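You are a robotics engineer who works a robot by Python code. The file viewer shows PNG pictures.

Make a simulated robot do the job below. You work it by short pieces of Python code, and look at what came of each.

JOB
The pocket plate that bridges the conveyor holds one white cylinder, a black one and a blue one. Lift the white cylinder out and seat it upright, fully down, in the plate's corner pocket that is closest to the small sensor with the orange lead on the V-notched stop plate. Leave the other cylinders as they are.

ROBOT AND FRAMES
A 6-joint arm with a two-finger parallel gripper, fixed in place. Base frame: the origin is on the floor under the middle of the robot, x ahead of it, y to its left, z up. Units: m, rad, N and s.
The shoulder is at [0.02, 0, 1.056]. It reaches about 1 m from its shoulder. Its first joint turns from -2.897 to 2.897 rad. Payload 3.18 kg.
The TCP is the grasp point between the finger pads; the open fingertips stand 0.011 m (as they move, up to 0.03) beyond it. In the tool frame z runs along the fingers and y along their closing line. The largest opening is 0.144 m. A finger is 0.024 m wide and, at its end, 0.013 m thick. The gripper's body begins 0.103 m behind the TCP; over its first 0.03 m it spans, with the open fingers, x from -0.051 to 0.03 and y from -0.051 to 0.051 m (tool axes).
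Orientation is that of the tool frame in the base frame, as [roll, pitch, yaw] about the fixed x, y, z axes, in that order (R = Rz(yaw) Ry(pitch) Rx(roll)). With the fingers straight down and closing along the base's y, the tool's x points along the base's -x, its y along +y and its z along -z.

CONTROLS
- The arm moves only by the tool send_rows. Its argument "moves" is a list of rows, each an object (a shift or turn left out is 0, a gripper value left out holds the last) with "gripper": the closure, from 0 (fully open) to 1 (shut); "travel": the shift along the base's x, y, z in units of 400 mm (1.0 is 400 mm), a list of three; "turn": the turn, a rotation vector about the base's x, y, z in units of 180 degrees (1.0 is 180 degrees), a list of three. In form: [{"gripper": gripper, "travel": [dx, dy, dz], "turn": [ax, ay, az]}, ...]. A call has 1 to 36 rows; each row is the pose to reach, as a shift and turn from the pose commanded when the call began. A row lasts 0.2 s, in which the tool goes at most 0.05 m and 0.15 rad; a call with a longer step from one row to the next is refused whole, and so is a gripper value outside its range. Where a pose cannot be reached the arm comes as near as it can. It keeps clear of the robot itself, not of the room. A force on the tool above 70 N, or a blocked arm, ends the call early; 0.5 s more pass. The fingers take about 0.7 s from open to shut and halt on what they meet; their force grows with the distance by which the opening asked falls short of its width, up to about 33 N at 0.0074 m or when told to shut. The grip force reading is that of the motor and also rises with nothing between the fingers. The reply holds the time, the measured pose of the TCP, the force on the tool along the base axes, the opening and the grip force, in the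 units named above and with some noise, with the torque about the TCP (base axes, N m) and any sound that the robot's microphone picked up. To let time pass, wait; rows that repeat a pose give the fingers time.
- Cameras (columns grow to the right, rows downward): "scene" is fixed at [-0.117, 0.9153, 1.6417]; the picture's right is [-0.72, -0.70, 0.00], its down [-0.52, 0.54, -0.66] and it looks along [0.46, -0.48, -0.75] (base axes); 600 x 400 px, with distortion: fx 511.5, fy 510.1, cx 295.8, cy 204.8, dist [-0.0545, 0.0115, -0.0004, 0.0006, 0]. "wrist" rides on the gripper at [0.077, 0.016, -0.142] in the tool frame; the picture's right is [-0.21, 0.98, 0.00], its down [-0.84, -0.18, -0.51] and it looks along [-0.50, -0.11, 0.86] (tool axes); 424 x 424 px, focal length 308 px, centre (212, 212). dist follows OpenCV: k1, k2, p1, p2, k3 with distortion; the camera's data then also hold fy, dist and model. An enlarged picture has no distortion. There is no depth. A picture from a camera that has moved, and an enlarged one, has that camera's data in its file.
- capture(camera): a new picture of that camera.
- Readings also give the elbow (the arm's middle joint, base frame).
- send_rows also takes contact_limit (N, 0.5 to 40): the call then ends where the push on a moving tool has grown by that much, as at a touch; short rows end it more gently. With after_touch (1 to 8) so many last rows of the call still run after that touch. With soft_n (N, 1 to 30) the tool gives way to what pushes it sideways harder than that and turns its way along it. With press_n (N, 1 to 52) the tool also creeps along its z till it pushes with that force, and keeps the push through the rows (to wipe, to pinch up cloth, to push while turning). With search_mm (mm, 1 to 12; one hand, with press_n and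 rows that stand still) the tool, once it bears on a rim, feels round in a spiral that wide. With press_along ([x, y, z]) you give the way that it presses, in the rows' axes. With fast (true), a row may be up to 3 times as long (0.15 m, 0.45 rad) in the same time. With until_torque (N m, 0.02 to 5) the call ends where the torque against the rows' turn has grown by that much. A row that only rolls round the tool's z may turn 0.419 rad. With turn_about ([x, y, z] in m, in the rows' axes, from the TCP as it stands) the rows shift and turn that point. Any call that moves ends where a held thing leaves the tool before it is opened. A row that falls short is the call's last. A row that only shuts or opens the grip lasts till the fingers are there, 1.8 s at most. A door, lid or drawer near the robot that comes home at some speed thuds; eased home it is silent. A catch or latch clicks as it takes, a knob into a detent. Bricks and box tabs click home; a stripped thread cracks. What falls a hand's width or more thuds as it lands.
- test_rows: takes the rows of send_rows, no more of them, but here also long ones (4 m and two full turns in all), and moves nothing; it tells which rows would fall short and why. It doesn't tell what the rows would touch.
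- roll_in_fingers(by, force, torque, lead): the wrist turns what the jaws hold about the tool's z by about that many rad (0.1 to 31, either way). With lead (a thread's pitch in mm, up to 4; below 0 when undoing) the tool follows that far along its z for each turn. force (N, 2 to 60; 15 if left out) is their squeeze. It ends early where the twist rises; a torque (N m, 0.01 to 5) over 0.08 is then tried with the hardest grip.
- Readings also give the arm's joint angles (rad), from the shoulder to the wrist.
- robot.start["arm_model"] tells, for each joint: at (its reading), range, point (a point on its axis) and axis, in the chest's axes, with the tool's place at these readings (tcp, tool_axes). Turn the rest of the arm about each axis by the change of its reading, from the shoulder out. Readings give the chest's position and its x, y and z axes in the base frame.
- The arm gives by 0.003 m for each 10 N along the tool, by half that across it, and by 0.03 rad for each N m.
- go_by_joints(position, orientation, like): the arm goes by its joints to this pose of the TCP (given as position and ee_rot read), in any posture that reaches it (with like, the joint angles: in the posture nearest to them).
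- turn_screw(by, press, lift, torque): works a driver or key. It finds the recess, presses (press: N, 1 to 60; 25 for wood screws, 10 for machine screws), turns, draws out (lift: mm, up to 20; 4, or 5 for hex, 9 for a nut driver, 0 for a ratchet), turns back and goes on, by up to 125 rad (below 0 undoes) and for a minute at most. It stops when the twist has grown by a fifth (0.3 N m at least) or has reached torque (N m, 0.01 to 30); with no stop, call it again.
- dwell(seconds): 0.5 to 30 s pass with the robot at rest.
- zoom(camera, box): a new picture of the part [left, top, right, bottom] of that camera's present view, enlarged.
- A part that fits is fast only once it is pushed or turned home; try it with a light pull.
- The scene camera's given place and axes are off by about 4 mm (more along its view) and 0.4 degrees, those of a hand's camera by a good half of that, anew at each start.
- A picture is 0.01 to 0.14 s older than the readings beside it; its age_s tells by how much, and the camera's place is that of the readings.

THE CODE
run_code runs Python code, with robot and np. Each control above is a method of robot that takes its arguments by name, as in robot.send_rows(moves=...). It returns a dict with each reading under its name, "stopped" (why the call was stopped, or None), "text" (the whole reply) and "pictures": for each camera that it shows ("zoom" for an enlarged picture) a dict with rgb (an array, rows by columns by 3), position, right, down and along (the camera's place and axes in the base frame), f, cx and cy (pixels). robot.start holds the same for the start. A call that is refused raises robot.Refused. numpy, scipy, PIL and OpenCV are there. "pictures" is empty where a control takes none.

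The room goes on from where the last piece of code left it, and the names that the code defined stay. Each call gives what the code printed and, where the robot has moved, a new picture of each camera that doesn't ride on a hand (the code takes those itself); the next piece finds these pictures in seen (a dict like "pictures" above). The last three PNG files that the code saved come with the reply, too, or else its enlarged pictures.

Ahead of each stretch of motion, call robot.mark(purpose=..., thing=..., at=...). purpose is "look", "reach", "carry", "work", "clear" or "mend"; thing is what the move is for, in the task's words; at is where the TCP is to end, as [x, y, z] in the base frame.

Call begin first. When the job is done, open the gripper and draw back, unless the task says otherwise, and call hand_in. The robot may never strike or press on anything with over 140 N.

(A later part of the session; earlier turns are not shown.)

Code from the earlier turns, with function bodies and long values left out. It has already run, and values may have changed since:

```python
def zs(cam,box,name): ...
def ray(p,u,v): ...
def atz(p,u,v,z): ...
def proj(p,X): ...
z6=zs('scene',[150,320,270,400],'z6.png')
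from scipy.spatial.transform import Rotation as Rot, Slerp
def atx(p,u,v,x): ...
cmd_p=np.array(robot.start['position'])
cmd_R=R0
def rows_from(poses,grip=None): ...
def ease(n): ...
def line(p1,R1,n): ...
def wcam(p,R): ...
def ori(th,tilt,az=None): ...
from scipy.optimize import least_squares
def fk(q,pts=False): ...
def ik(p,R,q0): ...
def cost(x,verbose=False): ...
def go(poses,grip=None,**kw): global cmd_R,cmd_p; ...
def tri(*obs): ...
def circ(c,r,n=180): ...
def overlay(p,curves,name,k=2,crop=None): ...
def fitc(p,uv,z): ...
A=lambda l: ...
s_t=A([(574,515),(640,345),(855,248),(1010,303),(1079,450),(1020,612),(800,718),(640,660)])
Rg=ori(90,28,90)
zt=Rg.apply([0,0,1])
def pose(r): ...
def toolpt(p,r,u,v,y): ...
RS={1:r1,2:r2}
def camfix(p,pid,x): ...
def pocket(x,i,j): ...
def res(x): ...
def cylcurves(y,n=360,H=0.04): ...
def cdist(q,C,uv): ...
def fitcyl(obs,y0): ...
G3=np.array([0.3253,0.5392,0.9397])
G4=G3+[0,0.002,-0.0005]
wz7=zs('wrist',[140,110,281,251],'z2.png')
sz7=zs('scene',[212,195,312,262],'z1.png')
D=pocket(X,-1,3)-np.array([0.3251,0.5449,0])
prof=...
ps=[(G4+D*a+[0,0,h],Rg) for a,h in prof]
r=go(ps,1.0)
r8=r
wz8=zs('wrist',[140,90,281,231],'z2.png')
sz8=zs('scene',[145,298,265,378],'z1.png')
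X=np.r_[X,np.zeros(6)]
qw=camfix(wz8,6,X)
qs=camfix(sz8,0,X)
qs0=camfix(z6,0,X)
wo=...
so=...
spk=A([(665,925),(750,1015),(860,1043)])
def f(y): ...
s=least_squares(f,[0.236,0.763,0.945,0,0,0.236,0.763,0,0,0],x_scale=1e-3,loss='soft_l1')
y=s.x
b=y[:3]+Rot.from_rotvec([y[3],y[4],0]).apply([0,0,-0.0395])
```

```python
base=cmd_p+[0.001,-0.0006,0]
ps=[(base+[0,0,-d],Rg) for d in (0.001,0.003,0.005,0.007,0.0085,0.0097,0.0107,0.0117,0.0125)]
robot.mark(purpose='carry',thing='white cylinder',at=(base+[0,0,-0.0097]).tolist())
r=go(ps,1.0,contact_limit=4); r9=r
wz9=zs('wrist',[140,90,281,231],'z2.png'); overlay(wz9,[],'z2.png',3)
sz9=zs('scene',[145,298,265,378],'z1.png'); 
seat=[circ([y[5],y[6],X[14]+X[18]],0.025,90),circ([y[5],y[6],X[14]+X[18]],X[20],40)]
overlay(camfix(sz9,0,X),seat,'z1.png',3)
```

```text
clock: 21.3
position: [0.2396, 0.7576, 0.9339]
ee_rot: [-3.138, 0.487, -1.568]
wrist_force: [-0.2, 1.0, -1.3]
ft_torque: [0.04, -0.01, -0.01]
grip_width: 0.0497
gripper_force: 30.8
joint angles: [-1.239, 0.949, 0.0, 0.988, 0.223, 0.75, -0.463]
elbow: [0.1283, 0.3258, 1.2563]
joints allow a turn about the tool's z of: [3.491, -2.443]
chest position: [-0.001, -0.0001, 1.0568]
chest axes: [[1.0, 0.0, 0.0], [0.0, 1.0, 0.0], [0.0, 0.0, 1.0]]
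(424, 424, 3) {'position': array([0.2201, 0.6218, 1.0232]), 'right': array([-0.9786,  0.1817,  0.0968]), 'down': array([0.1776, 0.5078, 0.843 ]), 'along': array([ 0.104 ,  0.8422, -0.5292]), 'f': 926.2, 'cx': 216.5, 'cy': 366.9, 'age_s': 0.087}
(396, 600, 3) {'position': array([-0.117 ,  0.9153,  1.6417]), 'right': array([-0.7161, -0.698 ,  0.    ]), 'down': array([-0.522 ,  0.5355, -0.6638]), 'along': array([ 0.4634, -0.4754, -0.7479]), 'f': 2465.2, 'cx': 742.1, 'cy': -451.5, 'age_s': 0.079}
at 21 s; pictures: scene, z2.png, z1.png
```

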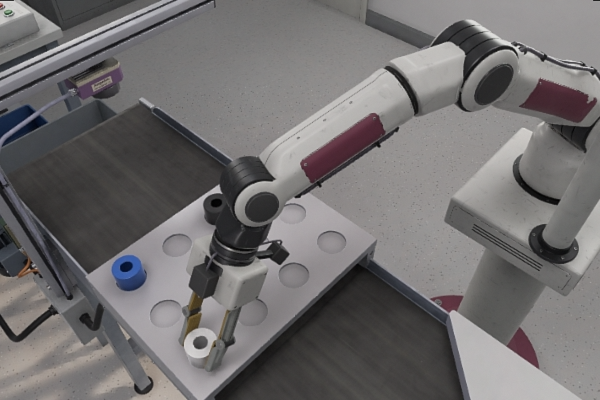

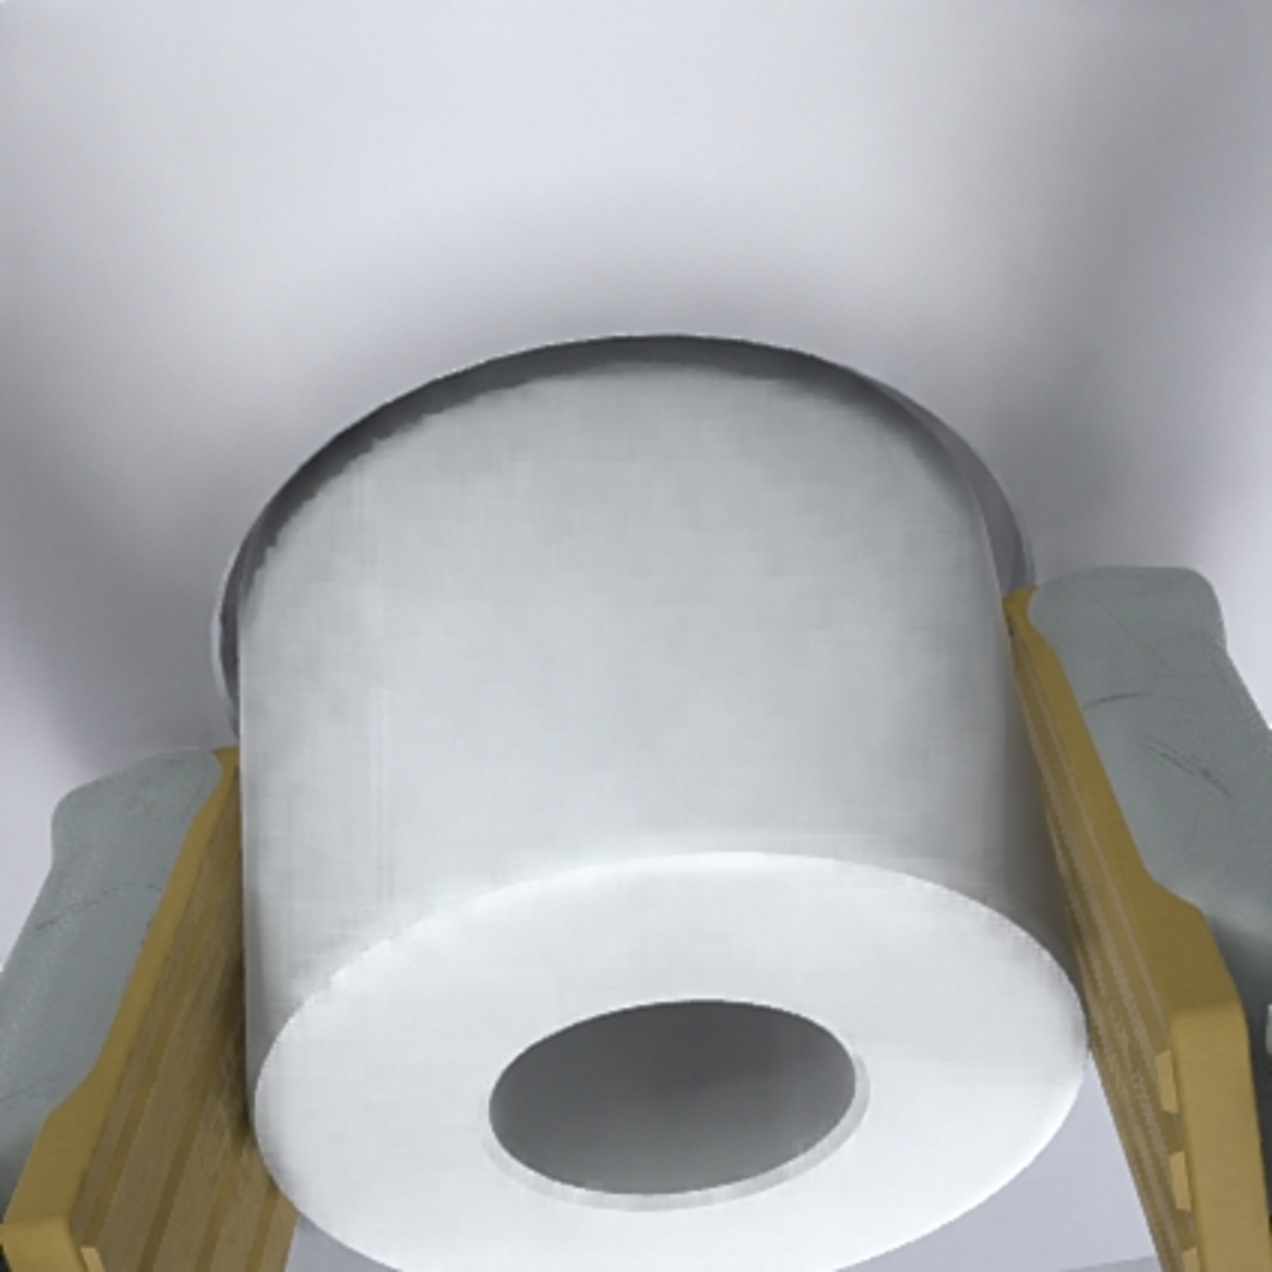

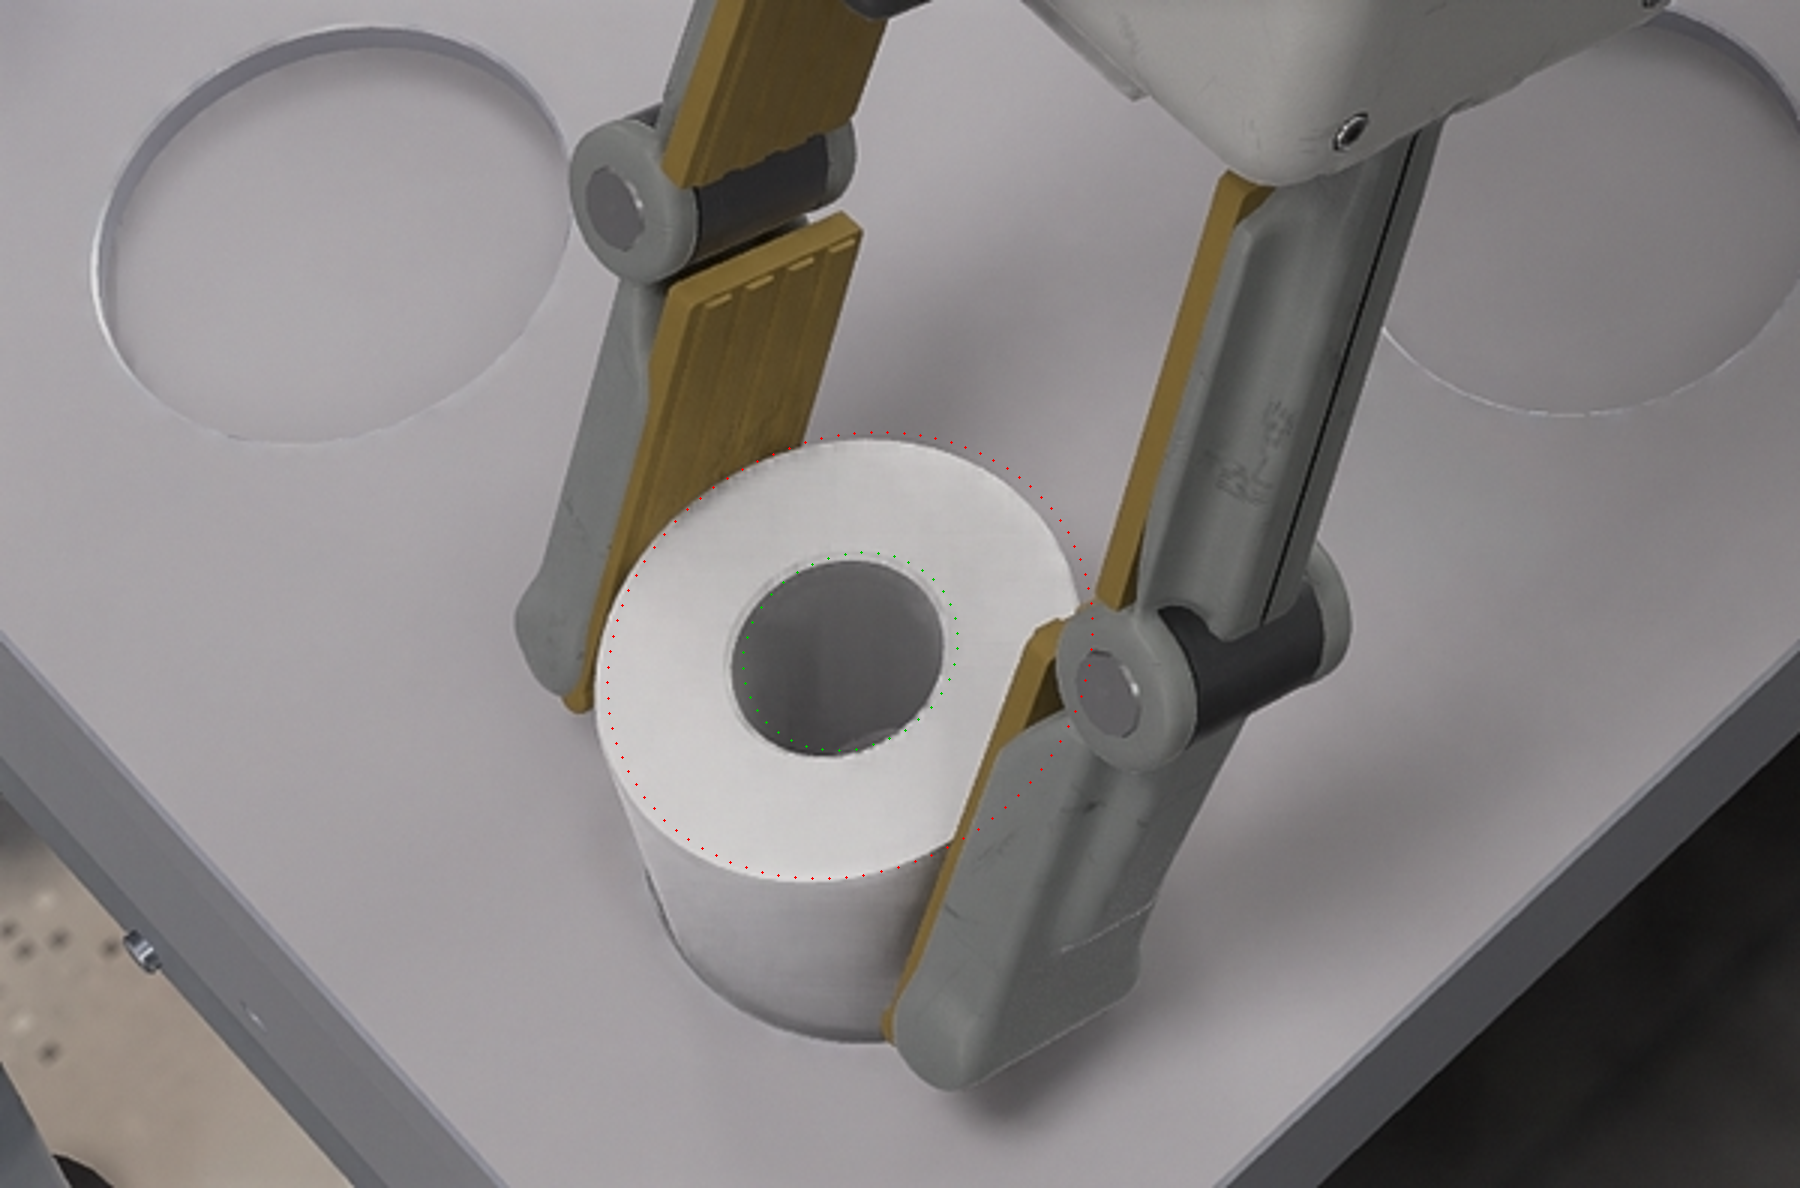

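```python
RS[7]=r9; X=np.r_[X,np.zeros(6)]
qw=camfix(wz9,7,X); qs=camfix(sz9,0,X)
wo=[('pk',A([(211,640),(250,527),(350,428),(500,358),(660,334),(820,358),(950,432),(1025,540)])),wo[2],wo[3]]
so=[('top',A([(595,690),(865,437),(990,472),(1065,570),(645,815),(810,882),(925,853)])),
    ('hole',A([(730,668),(848,558),(945,643),(825,756)]))]
s=least_squares(f,[0.236,0.763,0.937,0,0,0.236,0.763,0,0,0],x_scale=1e-3,loss='soft_l1'); y=s.x
print(y.round(4),np.std(s.fun))
b=y[:3]+Rot.from_rotvec([y[3],y[4],0]).apply([0,0,-0.0395]); print('bottom rel pocket',(b-[y[5],y[6],X[14]]).round(4),'top over plate',y[2]-X[14],'seated',X[18])
```

```text
[ 2.364e-01  7.642e-01  9.362e-01 -5.400e-03  1.500e-03  2.358e-01
  7.628e-01 -8.000e-04  7.000e-04  4.000e-04] 0.5139359208450186
bottom rel pocket [ 0.0005  0.0011 -0.0046] top over plate 0.03488923497437435 seated 0.03473372241723322
at 21 s; pictures: none, as the robot has not moved
```

```python
base=cmd_p+[-0.0003,-0.0006,0]
robot.mark(purpose='work',thing='white cylinder',at=(base+[0,0,-0.001]).tolist())
r=go([(base+[0,0,-d],Rg) for d in (0.001,0.002,0.003)],1.0,contact_limit=3)
```

```text
clock: 22.5
position: [0.2378, 0.7581, 0.9327]
ee_rot: [-3.138, 0.487, -1.568]
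wrist_force: [1.4, 0.5, 0.0]
ft_torque: [0.02, -0.01, -0.02]
grip_width: 0.0497
gripper_force: 30.4
joint angles: [-1.241, 0.944, 0.0, 0.998, 0.223, 0.745, -0.463]
elbow: [0.1288, 0.3265, 1.2567]
joints allow a turn about the tool's z of: [3.491, -2.443]
chest position: [-0.001, -0.0001, 1.0568]
chest axes: [[1.0, 0.0, 0.0], [0.0, 1.0, 0.0], [0.0, 0.0, 1.0]]
stopped in row 3: the force on the tool changed by as much as was asked; the commanded pose now lies on the row's line, as far along as the tool got
at 22 s; pictures: scene
```

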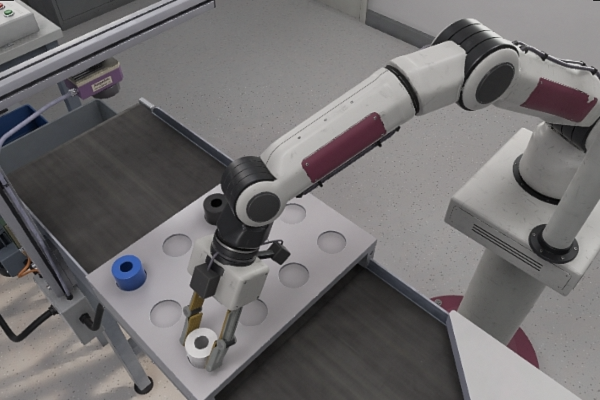

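```python
p0=cmd_p.copy(); Rc=cmd_R
ps=[(p0,Rc)]+[(p0-zt*d,Rc) for d in (0.006,0.022,0.048,0.08,0.11,0.13,0.14)]
g=[0.42,0.42,0.35,0.2,0.05,0,0,0]
t=robot.test_rows(moves=rows_from(ps,g))['text']; print(t)
if 'every row' in t:
    robot.mark(purpose='clear',thing='white cylinder',at=ps[-1][0].tolist())
    r=go(ps,g); r10=r
    w10=robot.capture(camera='wrist')['pictures']['wrist']
    c=proj(w10,[0.236,0.763,0.92])[0]; print(c)
    wz10=zs('wrist',[int(c[0]-45),int(c[1]-45),int(c[0]+45),int(c[1]+45)],'z2.png'); overlay(wz10,[],'z2.png',3)
    sz10=zs('scene',[145,298,265,378],'z1.png'); overlay(camfix(sz10,0,X),seat,'z1.png',3)
```

```text
every row is in reach
clock: 25.1
position: [0.2369, 0.6903, 1.0562]
ee_rot: [3.14, 0.488, -1.573]
wrist_force: [-0.1, 0.2, -0.3]
ft_torque: [-0.03, 0.01, 0.01]
grip_width: 0.1438
gripper_force: 0.0
joint angles: [-1.204, 0.663, 0.0, 1.176, 0.227, 0.857, -0.476]
elbow: [0.1173, 0.2525, 1.3407]
joints allow a turn about the tool's z of: [3.491, -2.443]
chest position: [-0.001, -0.0001, 1.0568]
chest axes: [[1.0, 0.0, 0.0], [0.0, 1.0, 0.0], [0.0, 0.0, 1.0]]
[210.79576289 129.01214447]
(424, 424, 3) {'position': array([0.2186, 0.5551, 1.144 ]), 'right': array([-0.978 ,  0.1835,  0.0995]), 'down': array([0.181 , 0.5087, 0.8417]), 'along': array([ 0.1038,  0.8411, -0.5307]), 'f': 1451.1, 'cx': 221.4, 'cy': 603.0, 'age_s': 0.075}
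(396, 600, 3) {'position': array([-0.117 ,  0.9153,  1.6417]), 'right': array([-0.7161, -0.698 ,  0.    ]), 'down': array([-0.522 ,  0.5355, -0.6638]), 'along': array([ 0.4634, -0.4754, -0.7479]), 'f': 2465.2, 'cx': 742.1, 'cy': -451.5, 'age_s': 0.1}
at 25 s; pictures: scene, z2.png, z1.png
```

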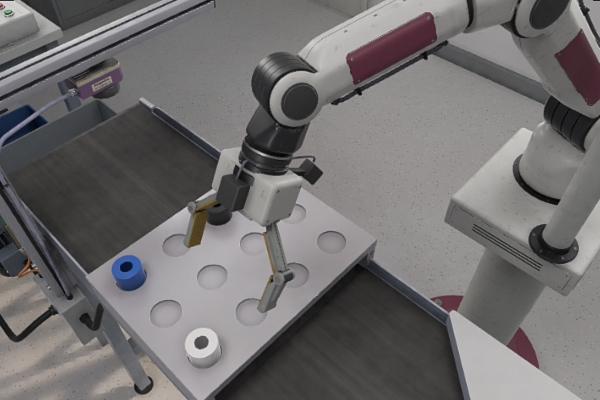

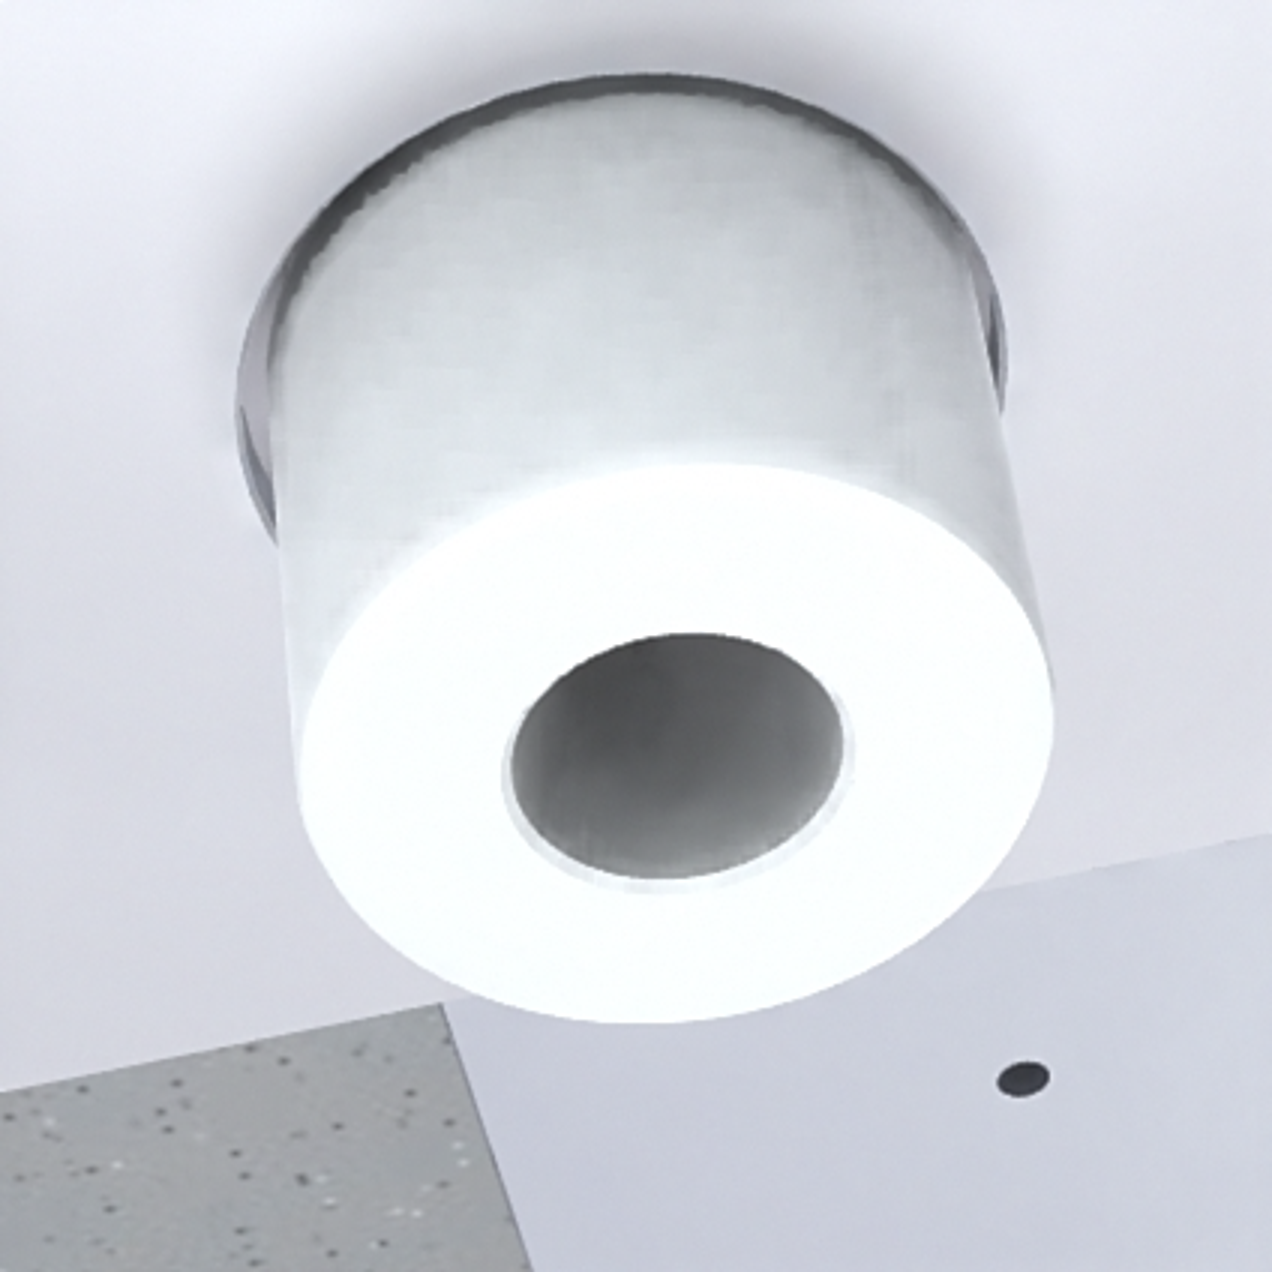

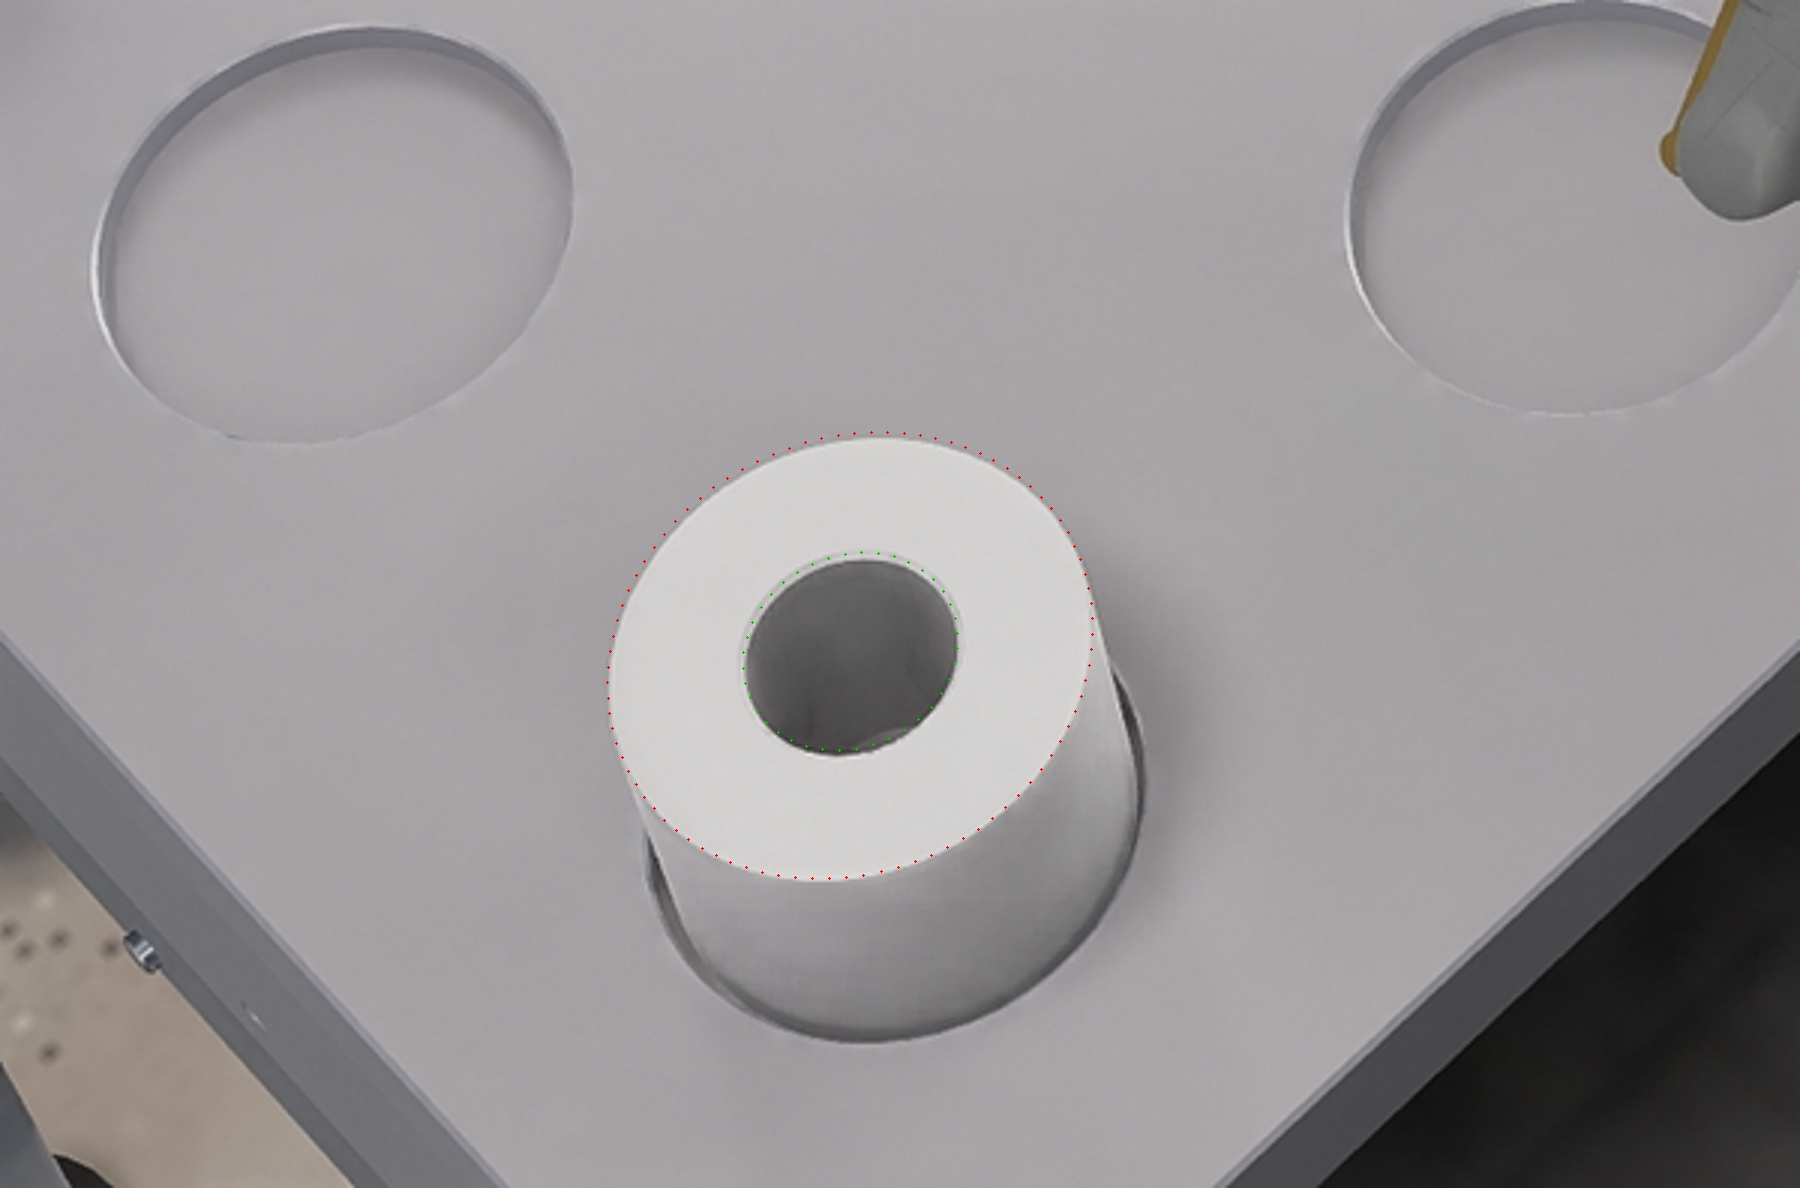

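Request:
hand_in()

```text
Handed in.
```

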